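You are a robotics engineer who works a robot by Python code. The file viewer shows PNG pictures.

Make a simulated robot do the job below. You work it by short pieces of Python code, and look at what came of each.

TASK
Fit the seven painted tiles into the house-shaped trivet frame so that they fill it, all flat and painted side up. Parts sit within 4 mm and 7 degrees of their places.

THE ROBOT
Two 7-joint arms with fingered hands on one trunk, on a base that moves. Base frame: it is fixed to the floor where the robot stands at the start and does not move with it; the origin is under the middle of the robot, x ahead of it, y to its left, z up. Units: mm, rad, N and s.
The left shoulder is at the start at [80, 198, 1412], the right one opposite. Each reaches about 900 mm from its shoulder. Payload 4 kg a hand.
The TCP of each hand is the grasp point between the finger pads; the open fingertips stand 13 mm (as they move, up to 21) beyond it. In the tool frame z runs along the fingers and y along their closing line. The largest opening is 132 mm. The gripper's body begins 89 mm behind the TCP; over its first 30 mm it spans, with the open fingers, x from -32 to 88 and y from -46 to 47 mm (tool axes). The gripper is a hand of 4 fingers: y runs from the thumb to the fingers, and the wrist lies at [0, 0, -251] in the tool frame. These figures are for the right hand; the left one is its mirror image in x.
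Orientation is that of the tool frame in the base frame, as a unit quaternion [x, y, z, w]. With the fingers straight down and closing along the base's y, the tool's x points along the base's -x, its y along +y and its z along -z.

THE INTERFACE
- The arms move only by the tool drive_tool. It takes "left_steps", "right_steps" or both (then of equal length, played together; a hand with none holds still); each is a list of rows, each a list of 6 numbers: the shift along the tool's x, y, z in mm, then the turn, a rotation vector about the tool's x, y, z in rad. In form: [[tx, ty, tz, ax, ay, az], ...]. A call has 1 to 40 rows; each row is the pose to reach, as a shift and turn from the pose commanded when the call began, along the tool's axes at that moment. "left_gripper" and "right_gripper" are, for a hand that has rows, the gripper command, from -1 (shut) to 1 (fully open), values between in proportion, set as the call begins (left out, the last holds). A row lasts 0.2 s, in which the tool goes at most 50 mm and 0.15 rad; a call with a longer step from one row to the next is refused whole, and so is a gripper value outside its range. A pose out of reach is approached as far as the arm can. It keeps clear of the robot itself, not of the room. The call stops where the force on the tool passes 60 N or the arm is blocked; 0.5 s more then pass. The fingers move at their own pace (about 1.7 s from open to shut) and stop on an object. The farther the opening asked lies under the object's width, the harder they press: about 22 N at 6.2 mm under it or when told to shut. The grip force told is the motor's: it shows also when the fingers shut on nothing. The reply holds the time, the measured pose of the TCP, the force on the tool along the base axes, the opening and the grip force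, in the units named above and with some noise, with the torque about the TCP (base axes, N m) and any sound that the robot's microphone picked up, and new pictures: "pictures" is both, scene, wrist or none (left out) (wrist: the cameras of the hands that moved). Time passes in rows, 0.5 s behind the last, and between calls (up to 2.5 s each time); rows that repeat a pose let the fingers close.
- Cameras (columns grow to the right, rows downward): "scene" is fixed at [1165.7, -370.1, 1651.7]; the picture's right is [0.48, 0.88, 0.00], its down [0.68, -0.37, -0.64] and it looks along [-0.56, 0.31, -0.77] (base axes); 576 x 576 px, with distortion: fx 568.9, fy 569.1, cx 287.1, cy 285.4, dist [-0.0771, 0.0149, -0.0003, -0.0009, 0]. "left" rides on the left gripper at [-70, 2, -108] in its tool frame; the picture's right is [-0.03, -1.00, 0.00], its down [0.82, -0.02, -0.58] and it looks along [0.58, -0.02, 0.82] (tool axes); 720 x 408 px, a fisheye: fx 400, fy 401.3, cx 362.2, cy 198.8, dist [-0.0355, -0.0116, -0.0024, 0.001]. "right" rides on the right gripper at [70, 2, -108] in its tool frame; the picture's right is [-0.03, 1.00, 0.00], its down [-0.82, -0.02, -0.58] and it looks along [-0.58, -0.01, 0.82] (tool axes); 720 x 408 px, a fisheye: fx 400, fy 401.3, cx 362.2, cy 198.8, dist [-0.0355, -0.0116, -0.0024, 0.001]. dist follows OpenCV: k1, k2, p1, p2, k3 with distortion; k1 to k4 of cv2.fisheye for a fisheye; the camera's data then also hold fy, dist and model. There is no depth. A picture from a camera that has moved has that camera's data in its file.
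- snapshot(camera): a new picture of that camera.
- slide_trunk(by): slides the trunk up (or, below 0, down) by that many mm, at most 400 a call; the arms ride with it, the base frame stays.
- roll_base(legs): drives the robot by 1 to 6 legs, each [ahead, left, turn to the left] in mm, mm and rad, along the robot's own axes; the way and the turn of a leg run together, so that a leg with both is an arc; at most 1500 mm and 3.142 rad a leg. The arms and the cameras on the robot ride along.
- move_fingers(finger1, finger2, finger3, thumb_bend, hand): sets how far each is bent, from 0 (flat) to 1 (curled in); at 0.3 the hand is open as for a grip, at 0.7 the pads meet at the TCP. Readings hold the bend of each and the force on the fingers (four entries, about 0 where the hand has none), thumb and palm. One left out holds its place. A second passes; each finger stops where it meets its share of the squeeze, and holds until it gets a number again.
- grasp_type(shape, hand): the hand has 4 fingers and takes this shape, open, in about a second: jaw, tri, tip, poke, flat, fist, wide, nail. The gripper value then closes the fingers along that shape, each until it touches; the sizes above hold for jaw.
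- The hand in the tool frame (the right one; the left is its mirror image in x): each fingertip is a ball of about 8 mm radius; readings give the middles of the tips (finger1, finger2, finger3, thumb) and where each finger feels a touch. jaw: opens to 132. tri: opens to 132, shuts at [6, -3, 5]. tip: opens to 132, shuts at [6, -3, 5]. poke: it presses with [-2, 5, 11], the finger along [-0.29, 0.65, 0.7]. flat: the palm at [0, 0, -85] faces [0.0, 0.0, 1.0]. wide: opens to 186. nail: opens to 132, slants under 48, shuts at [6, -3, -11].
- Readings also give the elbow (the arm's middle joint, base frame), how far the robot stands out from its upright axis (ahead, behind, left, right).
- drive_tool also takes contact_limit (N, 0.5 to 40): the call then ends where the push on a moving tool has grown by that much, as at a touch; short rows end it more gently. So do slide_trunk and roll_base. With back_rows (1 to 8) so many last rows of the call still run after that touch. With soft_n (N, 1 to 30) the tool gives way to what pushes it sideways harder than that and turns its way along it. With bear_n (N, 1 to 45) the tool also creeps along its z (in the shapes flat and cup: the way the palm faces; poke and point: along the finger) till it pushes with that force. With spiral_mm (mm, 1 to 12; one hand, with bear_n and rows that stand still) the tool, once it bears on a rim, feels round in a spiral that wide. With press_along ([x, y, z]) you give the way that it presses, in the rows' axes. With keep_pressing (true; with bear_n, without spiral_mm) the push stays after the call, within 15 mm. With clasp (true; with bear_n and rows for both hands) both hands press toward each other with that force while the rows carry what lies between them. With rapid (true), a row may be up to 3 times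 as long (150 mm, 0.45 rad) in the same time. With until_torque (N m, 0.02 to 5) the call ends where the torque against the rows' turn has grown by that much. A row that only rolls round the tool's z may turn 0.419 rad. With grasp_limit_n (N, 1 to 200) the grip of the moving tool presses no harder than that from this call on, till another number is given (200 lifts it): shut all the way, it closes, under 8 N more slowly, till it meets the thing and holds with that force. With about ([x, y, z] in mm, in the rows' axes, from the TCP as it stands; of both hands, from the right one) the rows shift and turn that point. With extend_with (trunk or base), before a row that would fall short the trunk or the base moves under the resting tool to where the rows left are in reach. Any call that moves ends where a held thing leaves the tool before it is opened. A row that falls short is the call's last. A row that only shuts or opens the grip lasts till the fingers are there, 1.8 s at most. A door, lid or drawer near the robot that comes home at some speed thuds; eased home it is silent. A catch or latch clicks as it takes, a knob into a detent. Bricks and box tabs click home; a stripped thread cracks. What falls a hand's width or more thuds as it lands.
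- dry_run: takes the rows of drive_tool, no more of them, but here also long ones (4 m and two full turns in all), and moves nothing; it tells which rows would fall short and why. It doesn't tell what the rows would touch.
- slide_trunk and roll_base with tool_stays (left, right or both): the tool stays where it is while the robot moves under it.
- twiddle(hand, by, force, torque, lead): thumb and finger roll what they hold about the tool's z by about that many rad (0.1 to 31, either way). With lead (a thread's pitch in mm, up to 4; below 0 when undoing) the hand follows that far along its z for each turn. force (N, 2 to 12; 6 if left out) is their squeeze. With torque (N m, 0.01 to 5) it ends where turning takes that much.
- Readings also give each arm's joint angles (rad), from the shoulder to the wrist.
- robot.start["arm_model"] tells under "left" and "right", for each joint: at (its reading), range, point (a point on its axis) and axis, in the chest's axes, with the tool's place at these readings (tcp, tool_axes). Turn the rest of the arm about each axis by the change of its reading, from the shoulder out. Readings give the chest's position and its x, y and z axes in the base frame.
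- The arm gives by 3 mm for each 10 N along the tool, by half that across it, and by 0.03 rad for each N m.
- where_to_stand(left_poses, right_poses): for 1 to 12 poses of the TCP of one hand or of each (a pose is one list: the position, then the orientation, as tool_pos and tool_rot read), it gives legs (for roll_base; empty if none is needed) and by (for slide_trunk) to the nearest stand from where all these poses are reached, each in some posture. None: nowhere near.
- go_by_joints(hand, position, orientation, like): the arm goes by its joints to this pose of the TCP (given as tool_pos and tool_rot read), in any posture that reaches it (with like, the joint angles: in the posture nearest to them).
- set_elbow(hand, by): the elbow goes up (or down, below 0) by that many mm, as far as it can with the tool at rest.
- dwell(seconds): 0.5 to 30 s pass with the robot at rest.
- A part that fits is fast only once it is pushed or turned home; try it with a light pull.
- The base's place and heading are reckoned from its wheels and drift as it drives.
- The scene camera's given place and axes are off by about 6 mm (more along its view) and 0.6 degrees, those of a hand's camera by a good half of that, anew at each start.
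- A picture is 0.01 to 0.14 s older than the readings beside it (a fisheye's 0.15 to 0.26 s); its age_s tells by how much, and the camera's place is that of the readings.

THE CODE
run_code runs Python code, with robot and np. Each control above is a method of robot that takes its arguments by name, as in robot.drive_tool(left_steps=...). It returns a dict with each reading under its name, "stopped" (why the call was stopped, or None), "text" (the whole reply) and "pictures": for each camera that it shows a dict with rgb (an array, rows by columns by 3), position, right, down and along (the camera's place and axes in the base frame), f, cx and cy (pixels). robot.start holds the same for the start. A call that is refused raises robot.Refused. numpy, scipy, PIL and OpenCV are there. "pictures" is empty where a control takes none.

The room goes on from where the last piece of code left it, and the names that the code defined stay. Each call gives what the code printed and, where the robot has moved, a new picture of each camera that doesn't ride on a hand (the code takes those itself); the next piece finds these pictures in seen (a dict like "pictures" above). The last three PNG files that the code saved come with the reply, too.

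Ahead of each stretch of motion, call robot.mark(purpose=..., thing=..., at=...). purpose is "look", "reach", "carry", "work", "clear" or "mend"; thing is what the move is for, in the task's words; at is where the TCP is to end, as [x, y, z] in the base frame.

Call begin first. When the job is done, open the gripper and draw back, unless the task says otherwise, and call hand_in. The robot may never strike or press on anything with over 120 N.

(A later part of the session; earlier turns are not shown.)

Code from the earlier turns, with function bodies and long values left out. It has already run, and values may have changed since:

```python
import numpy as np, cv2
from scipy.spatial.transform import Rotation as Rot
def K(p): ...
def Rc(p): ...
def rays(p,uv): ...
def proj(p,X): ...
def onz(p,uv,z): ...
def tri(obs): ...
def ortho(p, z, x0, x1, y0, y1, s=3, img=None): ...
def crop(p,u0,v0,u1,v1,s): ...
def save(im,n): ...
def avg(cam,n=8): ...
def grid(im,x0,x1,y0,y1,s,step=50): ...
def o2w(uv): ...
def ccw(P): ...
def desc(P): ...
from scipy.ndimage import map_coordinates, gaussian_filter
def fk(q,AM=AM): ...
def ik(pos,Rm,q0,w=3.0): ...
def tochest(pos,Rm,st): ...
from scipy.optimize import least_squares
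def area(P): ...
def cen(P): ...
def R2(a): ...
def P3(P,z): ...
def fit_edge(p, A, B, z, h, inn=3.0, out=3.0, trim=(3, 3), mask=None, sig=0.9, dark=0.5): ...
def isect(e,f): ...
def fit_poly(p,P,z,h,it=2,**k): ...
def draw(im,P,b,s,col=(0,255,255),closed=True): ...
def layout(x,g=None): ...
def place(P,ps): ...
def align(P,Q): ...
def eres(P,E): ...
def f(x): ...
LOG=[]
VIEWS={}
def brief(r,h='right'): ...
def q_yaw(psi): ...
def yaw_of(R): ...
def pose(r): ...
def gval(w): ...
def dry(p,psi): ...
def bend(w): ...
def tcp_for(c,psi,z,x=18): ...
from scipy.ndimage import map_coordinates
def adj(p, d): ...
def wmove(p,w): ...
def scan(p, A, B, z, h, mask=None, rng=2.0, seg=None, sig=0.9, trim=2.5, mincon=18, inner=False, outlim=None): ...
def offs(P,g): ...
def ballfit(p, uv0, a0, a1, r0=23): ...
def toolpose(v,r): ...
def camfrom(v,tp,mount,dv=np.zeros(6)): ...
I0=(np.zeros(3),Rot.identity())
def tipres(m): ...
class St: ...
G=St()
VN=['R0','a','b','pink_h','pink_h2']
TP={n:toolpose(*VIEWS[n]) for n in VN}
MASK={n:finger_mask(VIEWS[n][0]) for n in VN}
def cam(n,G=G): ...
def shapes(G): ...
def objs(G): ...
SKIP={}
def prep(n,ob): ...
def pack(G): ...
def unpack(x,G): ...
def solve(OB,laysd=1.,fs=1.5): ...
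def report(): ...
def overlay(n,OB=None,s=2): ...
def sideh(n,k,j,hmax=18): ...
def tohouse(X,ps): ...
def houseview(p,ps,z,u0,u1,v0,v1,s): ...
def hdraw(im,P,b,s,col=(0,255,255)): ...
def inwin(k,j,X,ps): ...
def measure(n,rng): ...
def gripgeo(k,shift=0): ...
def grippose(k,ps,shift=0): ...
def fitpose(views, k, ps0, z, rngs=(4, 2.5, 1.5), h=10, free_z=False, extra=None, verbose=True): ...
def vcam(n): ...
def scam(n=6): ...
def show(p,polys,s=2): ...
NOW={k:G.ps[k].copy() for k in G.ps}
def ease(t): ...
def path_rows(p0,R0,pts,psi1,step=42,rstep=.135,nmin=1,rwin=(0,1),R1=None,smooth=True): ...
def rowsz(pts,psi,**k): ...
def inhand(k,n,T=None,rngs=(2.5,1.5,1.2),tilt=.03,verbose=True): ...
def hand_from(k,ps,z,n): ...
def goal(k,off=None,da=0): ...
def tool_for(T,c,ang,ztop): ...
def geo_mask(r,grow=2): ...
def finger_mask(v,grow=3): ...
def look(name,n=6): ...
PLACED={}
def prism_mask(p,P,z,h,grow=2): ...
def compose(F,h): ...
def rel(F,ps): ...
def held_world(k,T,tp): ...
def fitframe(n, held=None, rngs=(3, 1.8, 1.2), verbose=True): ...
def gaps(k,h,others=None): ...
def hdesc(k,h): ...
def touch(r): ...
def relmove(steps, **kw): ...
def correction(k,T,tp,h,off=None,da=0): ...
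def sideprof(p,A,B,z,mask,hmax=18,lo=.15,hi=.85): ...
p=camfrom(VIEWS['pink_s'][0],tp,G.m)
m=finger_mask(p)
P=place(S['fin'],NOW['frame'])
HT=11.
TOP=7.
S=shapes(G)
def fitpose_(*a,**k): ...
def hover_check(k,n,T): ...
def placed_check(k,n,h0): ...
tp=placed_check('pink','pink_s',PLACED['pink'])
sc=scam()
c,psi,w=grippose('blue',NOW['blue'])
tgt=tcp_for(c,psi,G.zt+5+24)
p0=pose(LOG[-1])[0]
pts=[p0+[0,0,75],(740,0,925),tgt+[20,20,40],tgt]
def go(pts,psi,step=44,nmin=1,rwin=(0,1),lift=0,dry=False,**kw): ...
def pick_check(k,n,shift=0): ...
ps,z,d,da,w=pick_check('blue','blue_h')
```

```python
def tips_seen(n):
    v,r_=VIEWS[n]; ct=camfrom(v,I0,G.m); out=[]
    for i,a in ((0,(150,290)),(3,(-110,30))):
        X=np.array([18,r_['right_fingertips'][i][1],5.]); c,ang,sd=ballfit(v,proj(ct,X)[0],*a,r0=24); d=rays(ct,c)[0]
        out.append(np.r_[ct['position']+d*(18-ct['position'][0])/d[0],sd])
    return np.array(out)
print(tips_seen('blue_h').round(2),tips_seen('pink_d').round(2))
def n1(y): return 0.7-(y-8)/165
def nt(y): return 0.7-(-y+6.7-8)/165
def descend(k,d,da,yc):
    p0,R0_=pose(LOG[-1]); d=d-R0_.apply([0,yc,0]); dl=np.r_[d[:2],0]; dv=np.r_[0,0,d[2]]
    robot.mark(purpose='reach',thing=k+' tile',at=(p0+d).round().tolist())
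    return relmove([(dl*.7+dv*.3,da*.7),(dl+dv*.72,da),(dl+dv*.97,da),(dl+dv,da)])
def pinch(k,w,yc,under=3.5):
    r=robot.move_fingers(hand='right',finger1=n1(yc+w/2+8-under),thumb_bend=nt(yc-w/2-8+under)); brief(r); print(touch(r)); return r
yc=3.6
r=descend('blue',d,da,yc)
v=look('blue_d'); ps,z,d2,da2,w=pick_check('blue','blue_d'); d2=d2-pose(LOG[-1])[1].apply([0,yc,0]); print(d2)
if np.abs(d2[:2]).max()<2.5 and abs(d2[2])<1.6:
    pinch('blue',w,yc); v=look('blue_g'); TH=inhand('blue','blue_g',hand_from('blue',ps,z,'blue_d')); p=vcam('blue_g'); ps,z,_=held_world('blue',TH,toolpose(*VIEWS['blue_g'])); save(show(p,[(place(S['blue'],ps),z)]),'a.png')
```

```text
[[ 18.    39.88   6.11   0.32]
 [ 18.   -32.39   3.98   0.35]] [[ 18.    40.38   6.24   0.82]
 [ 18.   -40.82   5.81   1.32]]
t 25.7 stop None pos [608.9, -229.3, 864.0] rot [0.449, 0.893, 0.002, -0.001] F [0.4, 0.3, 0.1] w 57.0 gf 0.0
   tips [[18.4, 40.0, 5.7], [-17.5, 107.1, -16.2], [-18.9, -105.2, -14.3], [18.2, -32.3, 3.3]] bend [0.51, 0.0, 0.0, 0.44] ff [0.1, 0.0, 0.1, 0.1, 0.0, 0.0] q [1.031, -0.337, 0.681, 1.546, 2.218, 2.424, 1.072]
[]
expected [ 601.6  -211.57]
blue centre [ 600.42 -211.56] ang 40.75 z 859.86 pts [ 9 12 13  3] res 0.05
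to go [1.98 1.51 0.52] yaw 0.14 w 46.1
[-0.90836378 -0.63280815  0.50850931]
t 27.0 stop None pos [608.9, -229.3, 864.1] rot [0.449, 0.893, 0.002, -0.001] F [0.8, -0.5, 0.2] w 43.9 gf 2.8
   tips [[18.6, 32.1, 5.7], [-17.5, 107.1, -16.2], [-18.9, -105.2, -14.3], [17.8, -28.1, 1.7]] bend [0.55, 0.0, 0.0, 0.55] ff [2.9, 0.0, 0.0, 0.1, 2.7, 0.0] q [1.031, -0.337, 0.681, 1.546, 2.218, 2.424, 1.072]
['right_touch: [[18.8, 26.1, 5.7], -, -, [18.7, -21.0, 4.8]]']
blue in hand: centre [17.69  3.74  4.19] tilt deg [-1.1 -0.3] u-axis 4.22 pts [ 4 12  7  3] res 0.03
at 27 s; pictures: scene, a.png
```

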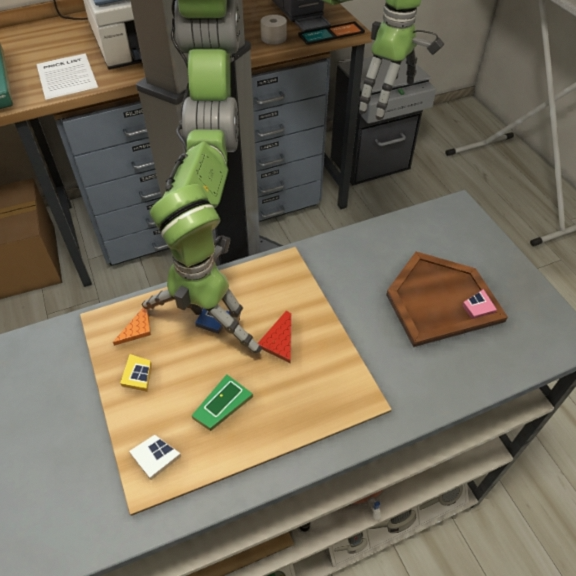

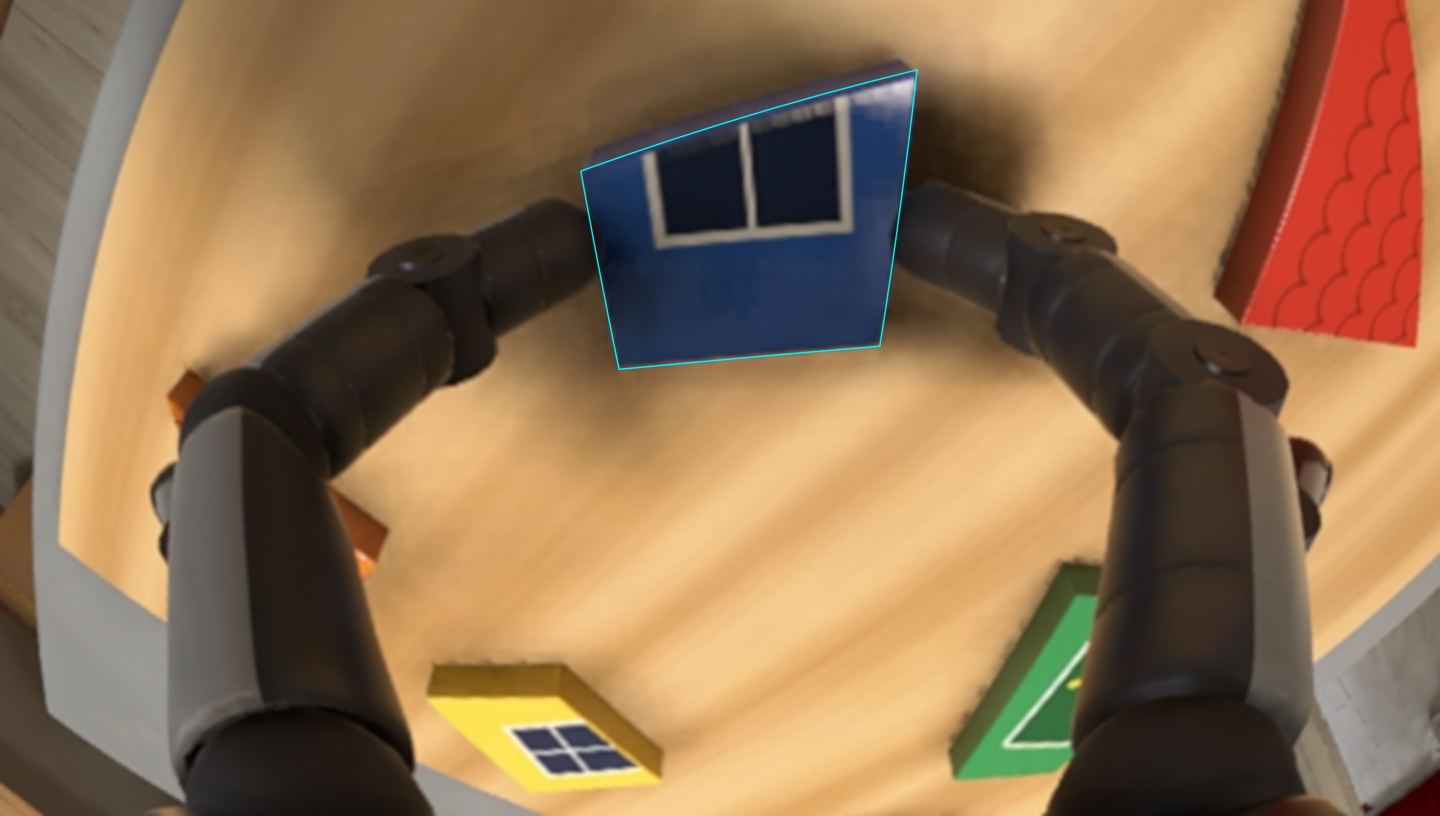

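```python
_pr=path_rows
def path_rows(*a,**k):
    rows=_pr(*a,**k); A=np.array(rows); A[-1]=A[-1]-.12*(A[-1]-A[-2])
    return [[float(v) for v in x] for x in A]+[rows[-1]]
def carry(k,T,over=5,mid=None,rwin=(.04,1),dry=False,hi=925):
    tgt,psi=tool_for(T,*goal(k),G.zf+HT+over); p0=pose(LOG[-1])[0]
    mid=np.r_[(p0[:2]+tgt[:2])/2+[15,0],hi] if mid is None else mid; u=(p0-tgt)*[1,1,0]; u=u/np.linalg.norm(u)
    pts=[p0+[0,0,65],mid,tgt+u*10+[0,0,55],tgt]
    if dry: return go(pts,psi,rwin=rwin,dry=True)
    robot.mark(purpose='carry',thing=k+' tile',at=tgt.round().tolist())
    return go(pts,psi,rwin=rwin,lift=0)
carry('blue',TH,dry=True)
r=carry('blue',TH); print(touch(r))
v=look('blue_p'); TH,tp,h,z=hover_check('blue','blue_p',TH)
```

```text
15 every row is in reach [[611.0, -225.0, 879.0], [624.0, -205.0, 897.0], [644.0, -172.0, 909.0], [664.0, -138.0, 915.0], [684.0, -103.0, 919.0], [704.0, -68.0, 921.0], [723.0, -33.0, 921.0], [742.0, 3.0, 920.0], [761.0, 38.0, 915.0], [779.0, 73.0, 907.0], [790.0, 96.0, 896.0], [794.0, 106.0, 884.0], [795.0, 107.0, 878.0], [795.0, 107.0, 878.0], [795.0, 107.0, 878.0]]
t 28.8 stop stopped in row 7 (right hand): the held thing left the tool; the commanded pose is now the measured one pos [695.1, -82.8, 921.4] rot [0.319, 0.948, -0.001, -0.004] F [-0.3, 0.5, -1.0] w 41.2 gf 0.0
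   tips [[18.5, 30.6, 5.1], [-17.5, 107.1, -16.2], [-18.9, -105.2, -14.3], [18.0, -25.6, 2.4]] bend [0.56, 0.0, 0.0, 0.56] ff [0.1, 0.0, 0.0, 0.0, 0.1, 0.1] q [0.564, -0.222, 0.829, 1.386, 2.023, 2.66, 1.066]
[]
Traceback (most recent call last):
  File "code41", line 15, in <module>
    v=look('blue_p'); TH,tp,h,z=hover_check('blue','blue_p',TH)
                                ~~~~~~~~~~~^^^^^^^^^^^^^^^^^^^^
  File "code38", line 15, in hover_check
    T=inhand(k,n,T); tp=fitframe(n,(k,T)); ps,z,Rw=held_world(k,T,tp); h=rel(NOW['frame'],ps)
  File "code32", line 41, in inhand
    UV=np.array([o[0] for o in ob]); J=np.array([o[1] for o in ob]); SD=np.array([o[2] for o in ob]); D=rays(ct,UV)
                                                                                                        ~~~~^^^^^^^
AttributeError: 'NoneType' object has no attribute 'reshape'
at 29 s; pictures: scene
```

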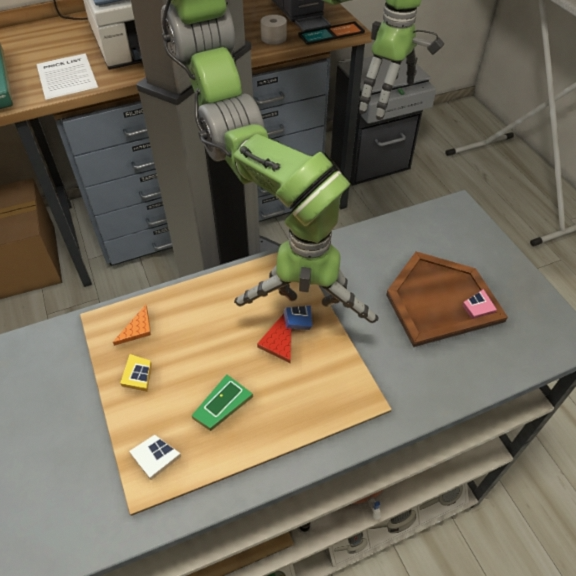

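```python
print(LOG[-1]['text'].split('right_tool_pos')[1])
v=look('drop'); p=vcam('drop'); sc=scam()
save(show(p,[(place(S['red'],NOW['red']),G.zt)]),'a.png')
save(show(sc,[(place(S[k],NOW[k]),G.zt) for k in ['red','green','yellow','orange','white']],8)[2250:3100,1800:2900],'b.png')
```

```text
: [695.1, -82.8, 921.4]
right_tool_rot: [0.319, 0.948, -0.001, -0.004]
right_contact_force: [-0.3, 0.5, -1.0]
right_ft_torque: [0.04, -0.02, 0.0]
right_width: 41.2
right_gripper_force: 0.0
right_shape: fingers
right_bend: [0.56, 0.0, 0.0, 0.56]
right_finger forces: [0.1, 0.0, 0.0, 0.0, 0.1, 0.1]
right_fingertips: [[18.5, 30.6, 5.1], [-17.5, 107.1, -16.2], [-18.9, -105.2, -14.3], [18.0, -25.6, 2.4]]
right_joint angles: [0.564, -0.222, 0.829, 1.386, 2.023, 2.66, 1.066]
right_elbow: [405.0, -67.1, 1080.6]
right joints allow a turn about the tool's z of: [2.094, -4.363]
trunk travel left (down, up): [-772.0, 68.0]
robot x, y, heading: [140.7, 62.5, 0.526]
stands out: [520.0, 275.0, 339.0, 471.0]
chest position: [144.7, 62.0, 1361.4]
chest axes: [[0.8642, 0.5032, -0.0001], [-0.5032, 0.8642, 0.0008], [0.0005, -0.0006, 1.0]]
stopped in row 7 (right hand): the held thing left the tool; the commanded pose is now the measured one
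at 29 s; pictures: a.png, b.png
```

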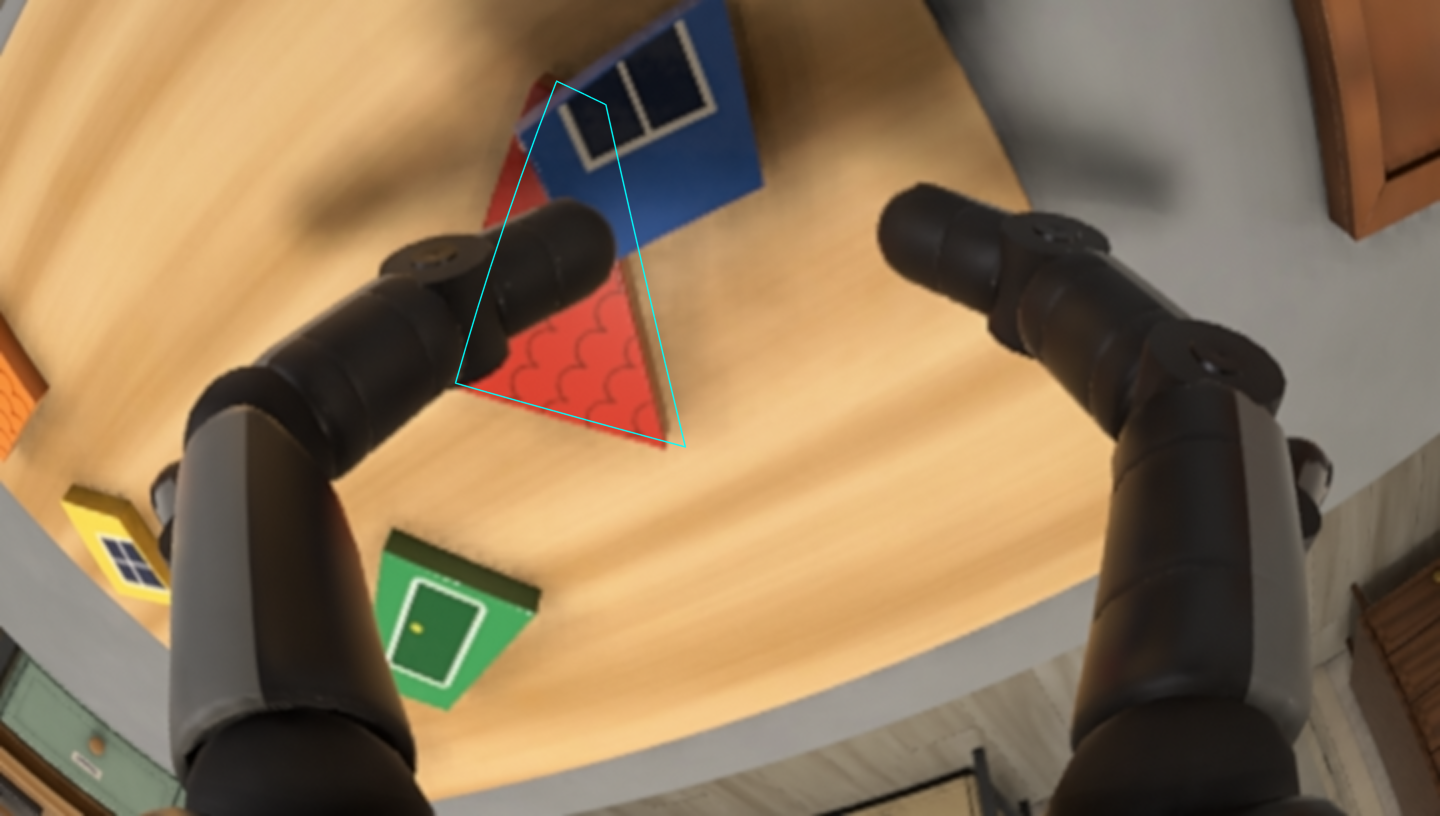

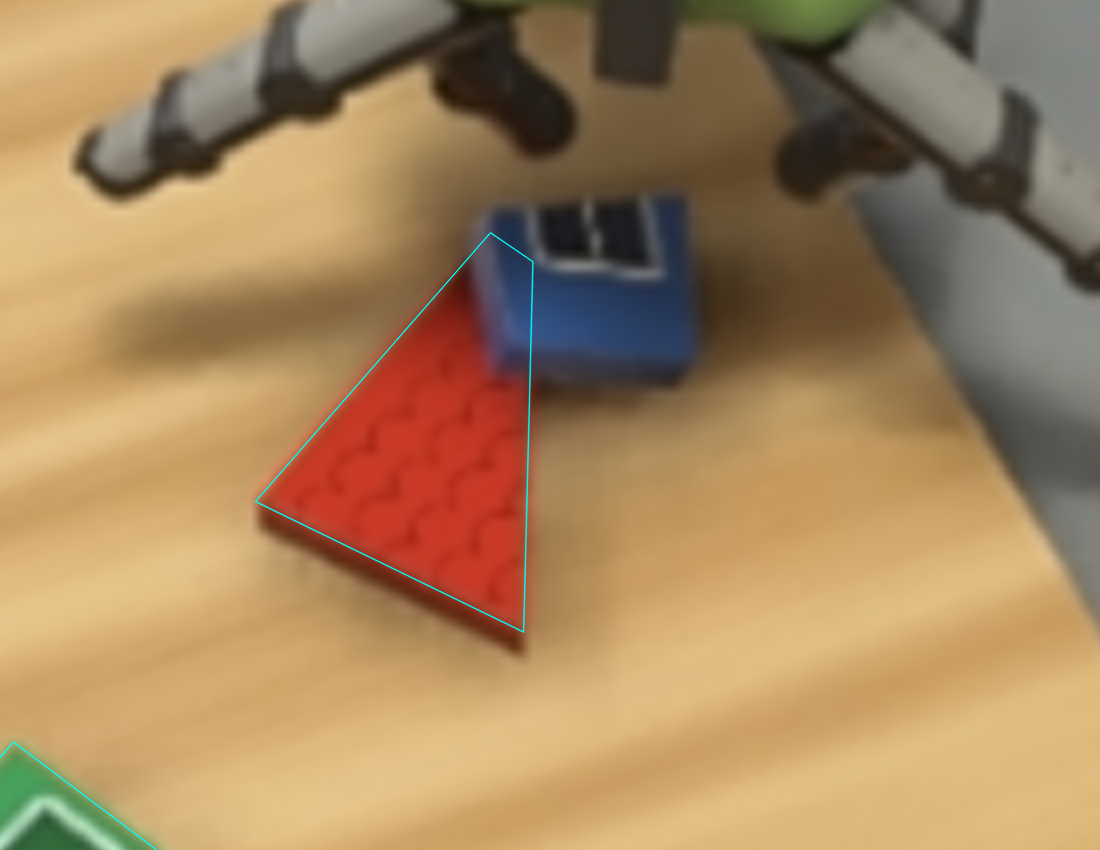

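```python
for n in ['drop','blue_h','pink_s']: print(n,tips_seen(n).round(2).tolist())
sc=scam(10); Pb=S['blue']
uvs=np.array([(490,212),(508,352),(697,352),(688,197)])+[1800,2250]; uvs=(uvs+.5)/8-.5
ph=vcam('drop'); uvh=np.array([(516,133),(np.nan,np.nan),(764,185),(np.nan,np.nan)])/2-.25
def f(x):
    R_=Rot.from_rotvec([x[3],x[4],0])*Rot.from_euler('z',x[5]); X=R_.apply(P3(Pb-cen(Pb),0))+x[:3]; B=X-R_.apply([0,0,HT])
    return np.r_[(proj(sc,X)-uvs).ravel(),(B[:,2].min()-(G.zt-HT))*2]
r=least_squares(f,[655,-75,866,0,0,1.0]); x=r.x; Rb=Rot.from_rotvec([x[3],x[4],0])*Rot.from_euler('z',x[5]); XB=Rb.apply(P3(Pb-cen(Pb),0))+x[:3]
print(x[:3].round(1),np.degrees(x[3:]).round(1),r.fun.round(1)); print(XB.round(1))
m=prism_mask(sc,XB[:,:2],872,20,2)
ps,_=fitpose_([(sc,m,.7)],'red',NOW['red'],G.zt); print('was',cen(place(S['red'],NOW['red'])).round(1),np.degrees(NOW['red'][2])); NOW['red']=ps
c,psi,w=grippose('red',ps); print(c,psi,w)
b=(600,800,-260,0); im=ortho(sc,G.zt,*b,s=5); draw(im,place(S['red'],ps),b,5); draw(im,XB[:,:2],b,5,(255,255,0))
for sgn in (1,-1):
    q=c+q_yaw(psi).apply([0,sgn*(w/2+8+7),0])[:2]; cv2.circle(im,(int((b[3]-q[1])*5),int((b[1]-q[0])*5)),40,(255,255,255),1)
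save(im,'a.png')
```

```text
drop [[18.0, 30.88, 5.48, 0.37], [18.0, -25.02, 2.11, 0.72]]
blue_h [[18.0, 39.88, 6.11, 0.32], [18.0, -32.39, 3.98, 0.35]]
pink_s [[18.0, 39.89, 5.77, 1.62], [18.0, -32.4, 5.01, 0.53]]
[660.3 -75.1 862.4] [-10.2   5.5  69.5] [-2.6 -3.4 -2.2 -4.4 -1.5 -4.2 -1.  -6.  -1.5]
[[ 638.7  -92.4  867.6]
 [ 671.3 -104.7  866.6]
 [ 686.1  -64.8  858. ]
 [ 645.5  -42.9  858. ]]
red centre [ 689.   -127.13] ang -67.89 z 858.96 pts [0 3 4 4] res 0.09
was [ 689.2 -127.2] -68.23548442787634
[ 686.46703744 -126.3631157 ] -46.04355955432187 42.55396788697664
at 29 s; pictures: a.png
```

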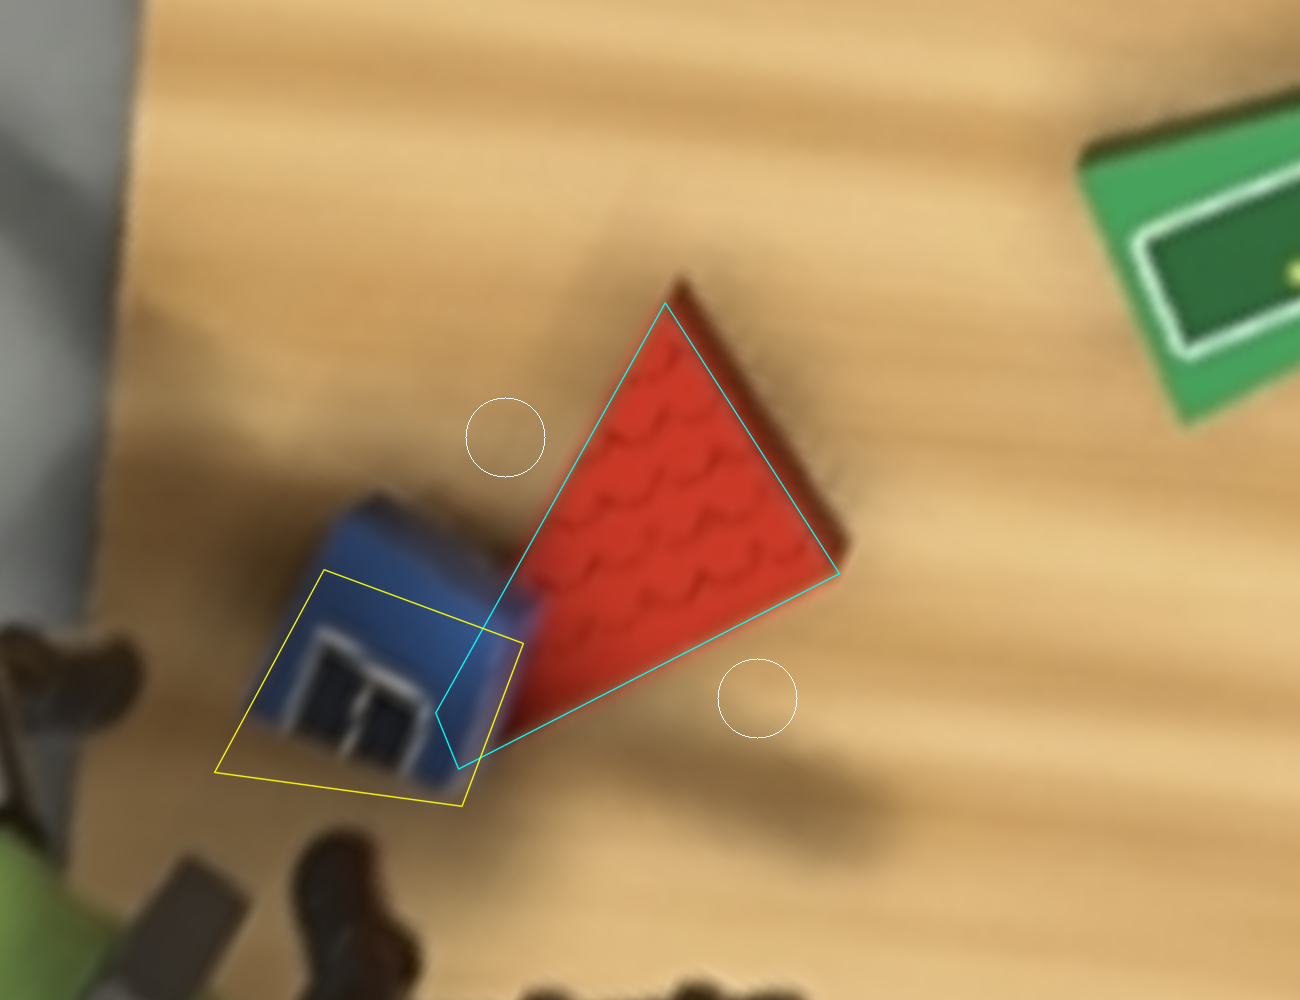

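```python
def nt(y): return 0.512+(y+32.4)/136
YT=-30.   # the tile's edge on the thumb's side, in the tool frame
def ycen(w): return YT+w/2
def open_for(w): return dict(finger1=n1(YT+w+8+6),thumb_bend=nt(YT-8-4.5))
def pinch(k,w,under=6):
    r=robot.move_fingers(hand='right',finger1=n1(YT+w+8-under),thumb_bend=nt(YT-8+under)); brief(r); print(touch(r)); return r
ZG=4.1    # the tile's top in the tool frame: 1.4 mm above the tip centres
def pick_pose(k,ps,z,shift=0):
    c,psi,w=grippose(k,ps,shift); return np.r_[c,z+ZG]-q_yaw(psi).apply([18,ycen(w),0]),psi,w
def pick_check(k,n,mask=None):
    p=vcam(n); m=finger_mask(p) if mask is None else finger_mask(p)&mask; print('expected',cen(place(S[k],NOW[k])).round(2))
    ps,z=fitpose_([(p,m,1.)],k,NOW[k],G.zt,free_z=True); tgt,psi,w=pick_pose(k,ps,z); pt,Rt=toolpose(*VIEWS[n]); da=np.radians((psi-yaw_of(Rt)+180)%360-180)
    print('to go',(tgt-pt).round(2),'yaw',round(np.degrees(da),2),'w',round(w,1)); save(show(p,[(place(S[k],ps),z)]),'a.png'); return ps,z,tgt-pt,da,w
tgt,psi,w=pick_pose('red',NOW['red'],G.zt); tgt=tgt+[0,0,28]
robot.mark(purpose='mend',thing='red tile under the blue tile',at=tgt.round().tolist())
r=robot.move_fingers(hand='right',**open_for(w)); brief(r)
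r=go([tgt+[0,0,22],tgt],psi,step=25,grasp_limit_n=16)
v=look('red_h'); print(tips_seen('red_h').round(2)); ps,z,d,da,w=pick_check('red','red_h')
```

```text
t 29.8 stop None pos [695.3, -81.2, 920.3] rot [0.318, 0.948, -0.004, -0.003] F [-1.5, -0.3, -0.2] w 60.6 gf 0.0
   tips [[17.9, 28.2, 4.8], [-17.5, 107.1, -16.2], [-18.9, -105.2, -14.3], [17.9, -47.1, 4.4]] bend [0.58, 0.0, 0.0, 0.4] ff [0.0, 0.0, 0.0, 0.1, 0.0, 0.0] q [0.564, -0.218, 0.827, 1.382, 2.023, 2.66, 1.068]
t 31.7 stop None pos [706.4, -134.5, 890.1] rot [0.39, 0.921, 0.001, 0.0] F [0.4, 0.4, 0.0] w 60.9 gf 0.1
   tips [[17.9, 28.2, 4.8], [-18.5, 103.9, -13.8], [-18.1, -103.7, -13.1], [17.5, -47.4, 4.7]] bend [0.58, 0.0, 0.0, 0.4] ff [0.0, 0.0, 0.1, 0.0, 0.0, 0.0] q [0.698, -0.112, 0.644, 1.4, 2.159, 2.499, 1.216]
[[ 18.    28.36   5.18   0.4 ]
 [ 18.   -47.97   4.44   0.25]]
expected [ 689.   -127.13]
red centre [ 689.44 -127.19] ang -68.32 z 859.98 pts [ 0 20 19 16] res 0.08
to go [ -0.21   0.4  -26.17] yaw -0.6 w 42.6
at 32 s; pictures: scene, a.png
```

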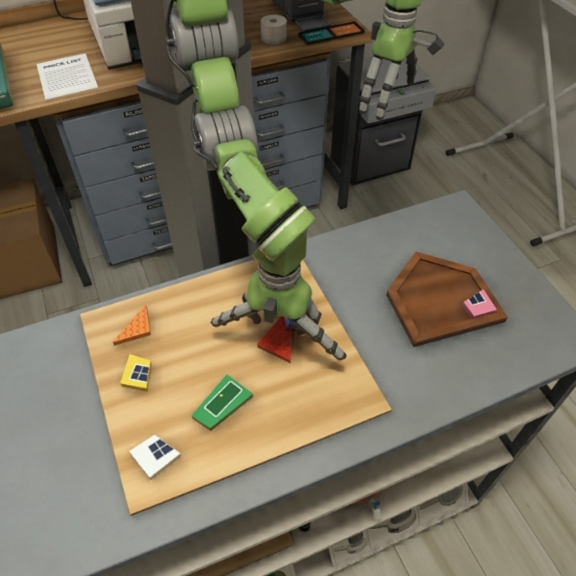

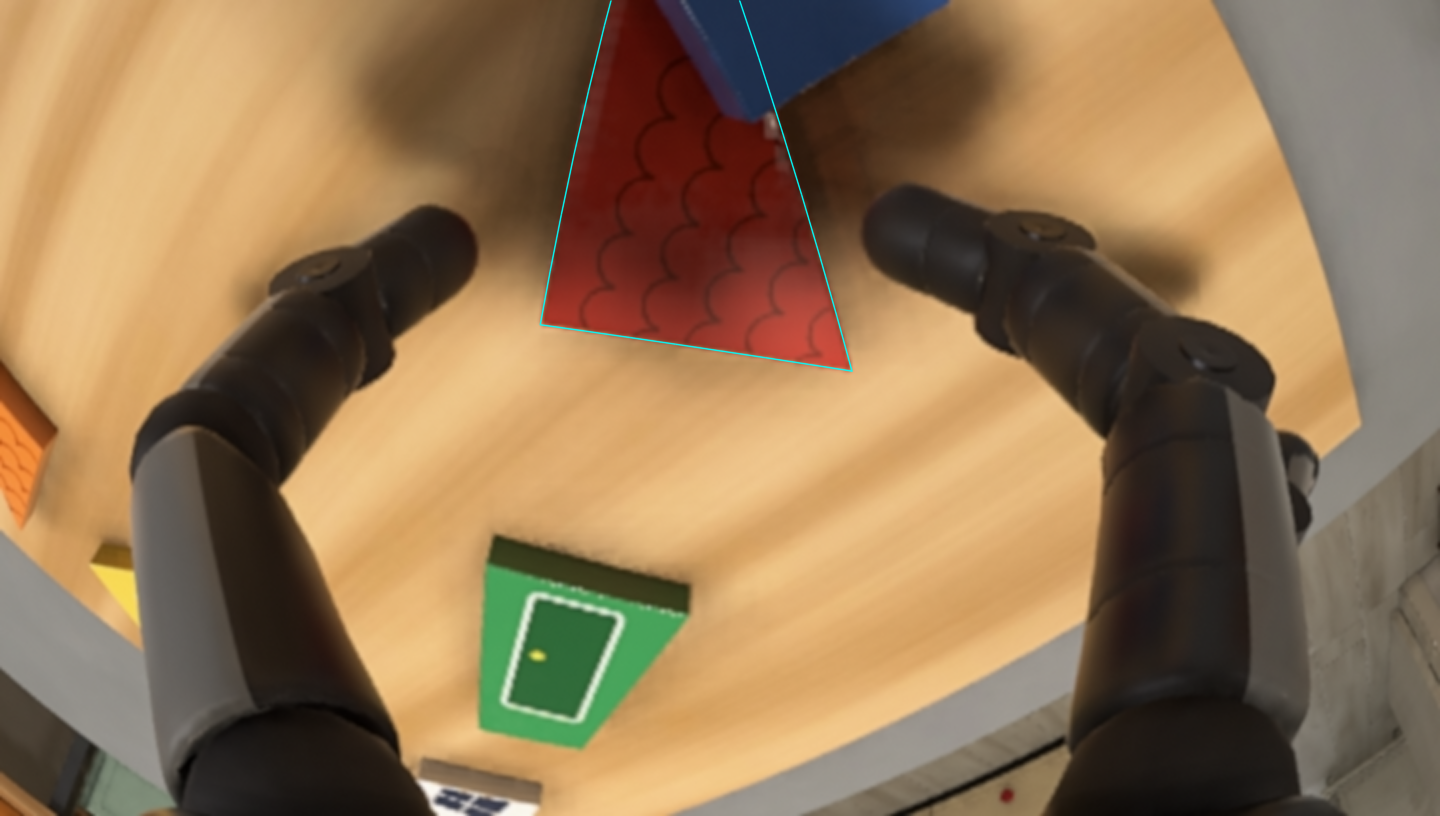

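```python
def descend(k,d,da,purpose='reach'):
    p0,R0_=pose(LOG[-1]); dl=np.r_[d[:2],0]; dv=np.r_[0,0,d[2]]
    robot.mark(purpose=purpose,thing=k+' tile',at=(p0+d).round().tolist())
    return relmove([(dl*.7+dv*.3,da*.7),(dl+dv*.72,da),(dl+dv*.97,da),(dl+dv,da)])
def grab(k,d,da,purpose='reach'):
    global TH
    r=descend(k,d,da,purpose); v=look(k+'_d'); ps,z,d2,da2,w=pick_check(k,k+'_d')
    if not(np.abs(d2[:2]).max()<2.5 and -1.2<d2[2]<2): print('NOT CLOSED'); return ps,z,d2,da2,w
    pinch(k,w); v=look(k+'_g'); TH=inhand(k,k+'_g',hand_from(k,ps,z,k+'_d')); p=vcam(k+'_g'); ps,z,_=held_world(k,TH,toolpose(*VIEWS[k+'_g'])); save(show(p,[(place(S[k],ps),z)]),'a.png')
    return ps,z,d2,da2,w
out=grab('red',d,da,'mend')
```

```text
t 32.7 stop None pos [705.3, -133.9, 864.4] rot [0.394, 0.919, 0.002, 0.0] F [0.1, 0.4, -0.3] w 60.2 gf 0.0
   tips [[17.9, 28.2, 4.8], [-18.5, 103.9, -13.8], [-18.1, -103.7, -13.1], [17.7, -47.2, 3.7]] bend [0.58, 0.0, 0.0, 0.4] ff [0.0, 0.0, 0.0, 0.0, 0.0, 0.0] q [0.695, -0.082, 0.546, 1.403, 2.246, 2.381, 1.316]
[]
expected [ 689.   -127.13]
red centre [ 688.87 -127.13] ang -68.4 z 859.34 pts [ 0 20 19 16] res 0.09
to go [ 0.46 -0.01 -0.76] yaw -0.21 w 42.6
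t 34.0 stop None pos [705.3, -133.7, 864.9] rot [0.394, 0.919, 0.002, 0.001] F [-0.7, 0.8, 0.1] w 39.3 gf 4.6
   tips [[17.7, 20.2, 7.2], [-18.5, 103.9, -13.8], [-18.1, -103.7, -13.1], [18.2, -33.5, 2.2]] bend [0.62, 0.0, 0.0, 0.49] ff [4.1, 0.0, 0.0, 0.1, 4.4, 0.0] q [0.696, -0.082, 0.548, 1.405, 2.246, 2.382, 1.316]
['right_touch: [[16.7, 14.3, 6.3], -, -, [17.5, -27.8, 3.0]]']
red in hand: centre [15.26 -6.8   6.08] tilt deg [4.6 1.1] u-axis -109.55 pts [ 0 15 19 14] res 0.07
at 34 s; pictures: scene, a.png
```

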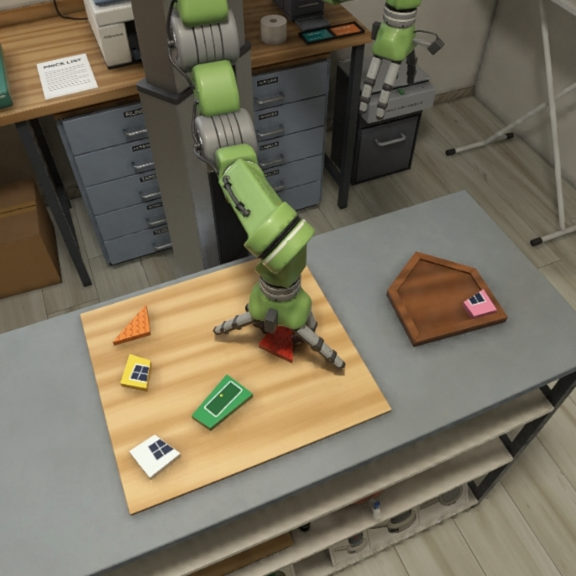

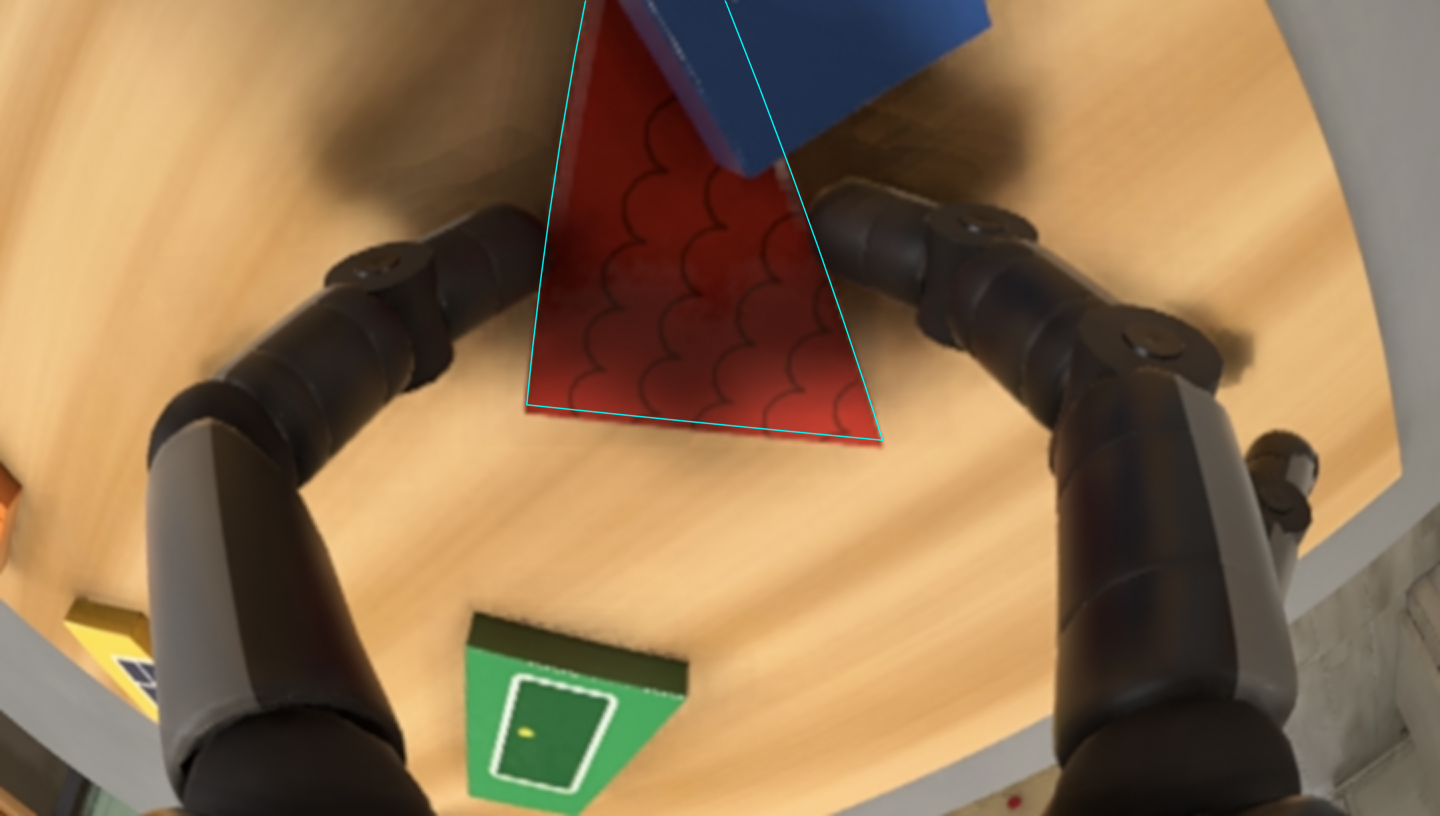

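```python
dd=np.array([3,-32,0.]); robot.mark(purpose='mend',thing='red tile under the blue tile',at=(pose(LOG[-1])[0]+dd).round().tolist())
r=relmove([(dd*u,0) for u in (.1,.3,.52,.74,.92,.99,1)])
v=look('red_sl'); p=vcam('red_sl'); sc=scam()
save(255*(show(p,[(place(S['red'],NOW['red']+[3,-32,0]),G.zt)])/255.)**.7,'a.png')
save(show(sc,[],8)[2150:3100,1700:2900],'b.png')
```

```text
t 35.9 stop None pos [707.9, -165.6, 865.0] rot [0.398, 0.918, 0.001, 0.0] F [0.1, 0.0, -0.2] w 38.3 gf 5.7
   tips [[17.5, 22.6, 7.5], [-18.5, 103.9, -13.8], [-18.1, -103.7, -13.1], [17.8, -30.7, 1.1]] bend [0.6, 0.0, 0.0, 0.52] ff [5.3, 0.1, 0.0, 0.1, 5.5, 0.1] q [0.775, -0.051, 0.545, 1.37, 2.255, 2.372, 1.251]
['right_touch: [[16.7, 16.9, 6.7], -, -, [16.7, -24.7, 2.8]]']
at 36 s; pictures: scene, a.png, b.png
```

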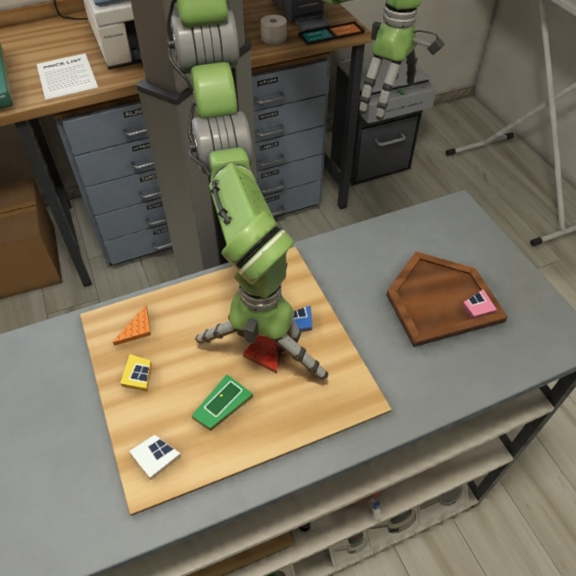

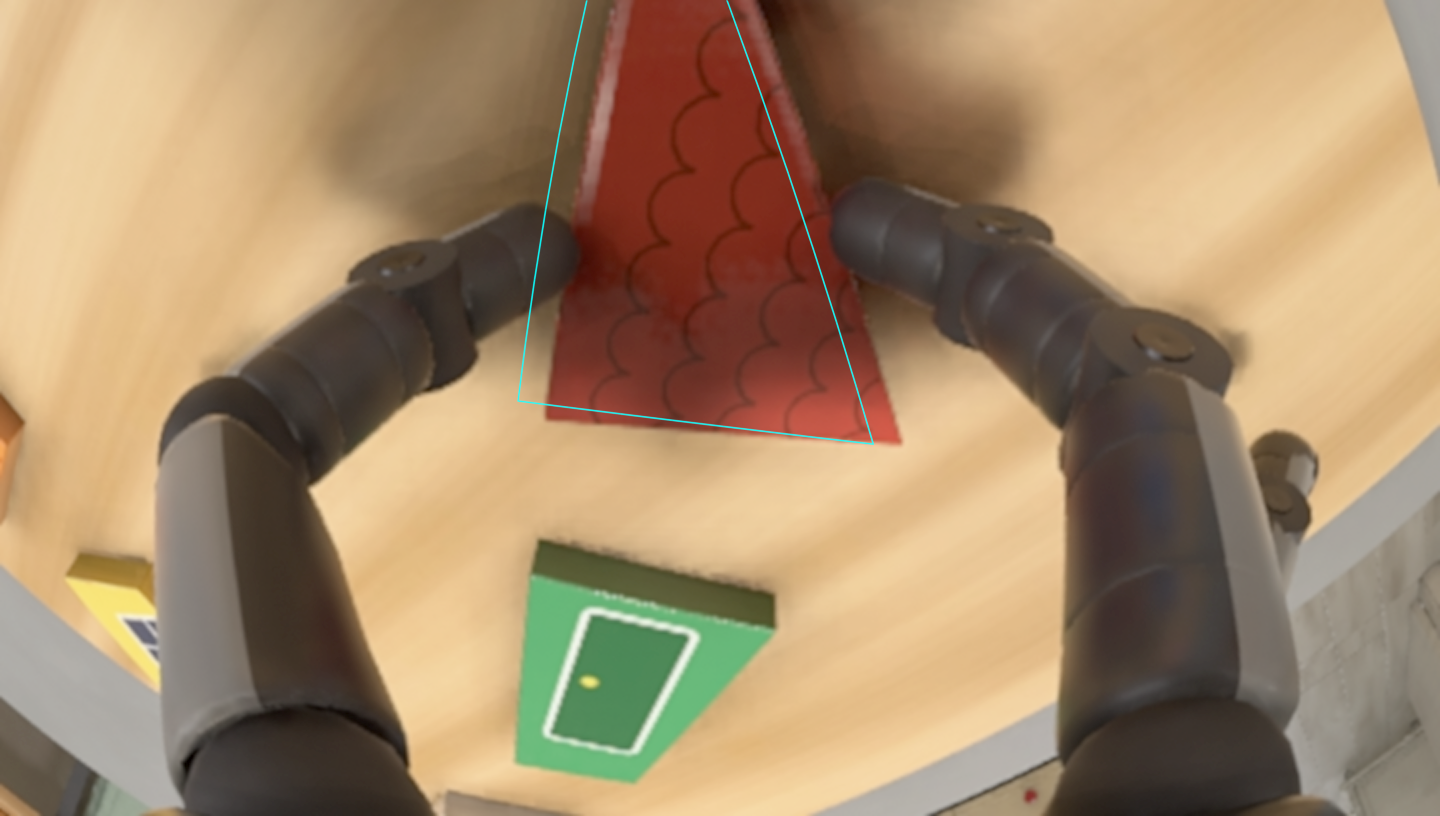

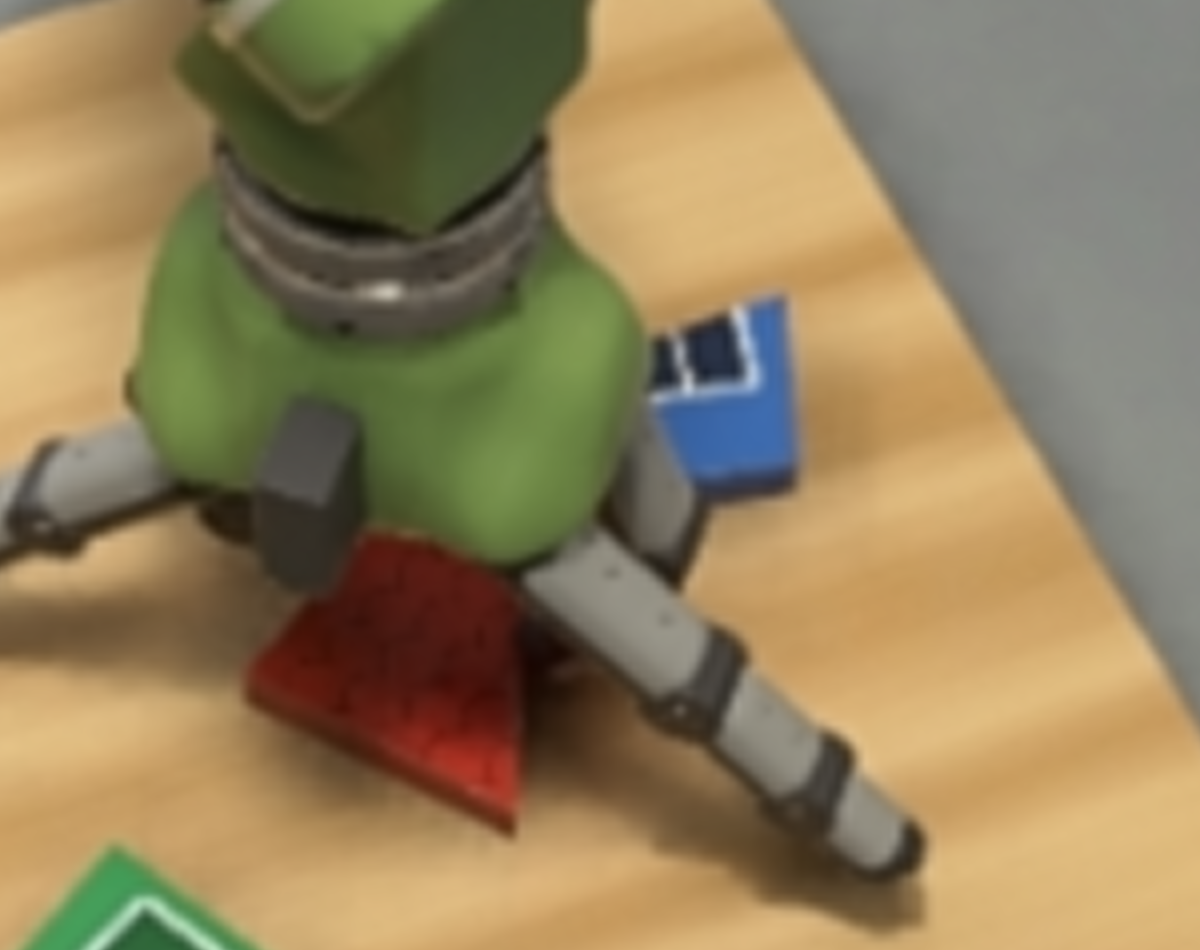

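```python
XP=-18.
def nf(y): return 0.7-(abs(y)-8)/165
def open_for(w): return dict(finger2=nf(w/2+8+6),finger3=nf(w/2+8+6))
def pinch(k,w,under=5):
    r=robot.move_fingers(hand='right',finger2=nf(w/2+8-under),finger3=nf(w/2+8-under)); brief(r); print(touch(r)); return r
def pick_pose(k,ps,z,shift=0):
    c,psi,w=grippose(k,ps,shift); return np.r_[c,z+ZG]-q_yaw(psi).apply([XP,0,0]),psi,w
p=vcam('red_sl'); ps=align(S['red'][2:4],onz(p,np.array([(546,418),(902,444)])/2-.25,G.zt+.5)[:,:2]); NOW['red'],_=fitpose_([(p,finger_mask(p),1.)],'red',ps,G.zt+.5)
tgt,psi,w=pick_pose('red',NOW['red'],G.zt); tgt=tgt+[0,0,22]; p0=pose(LOG[-1])[0]
robot.mark(purpose='mend',thing='red tile',at=tgt.round().tolist())
r=robot.move_fingers(hand='right',finger1=0,thumb_bend=0,**open_for(w)); brief(r)
print(tgt,psi)
v=look('sw'); save(255*(crop(v,0,0,720,408,2)/255.)**.7,'a.png')
```

```text
red centre [ 696.15 -158.32] ang -64.28 z 859.46 pts [ 0  8 19 16] res 0.08
t 37.2 stop None pos [707.9, -165.2, 864.8] rot [0.398, 0.917, 0.001, 0.0] F [0.2, -0.4, 0.7] w 106.2 gf 0.0
   tips [[17.9, 55.1, 8.7], [-17.7, 74.8, 6.4], [-18.1, -73.2, 7.7], [17.9, -65.8, 0.1]] bend [0.41, 0.28, 0.29, 0.39] ff [0.0, 0.0, 0.0, 0.0, 0.0, 0.0] q [0.775, -0.051, 0.545, 1.37, 2.255, 2.372, 1.251]
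[ 680.29001351 -145.56478207  885.05527806] -42.435249932832875
at 37 s; pictures: scene, a.png
```

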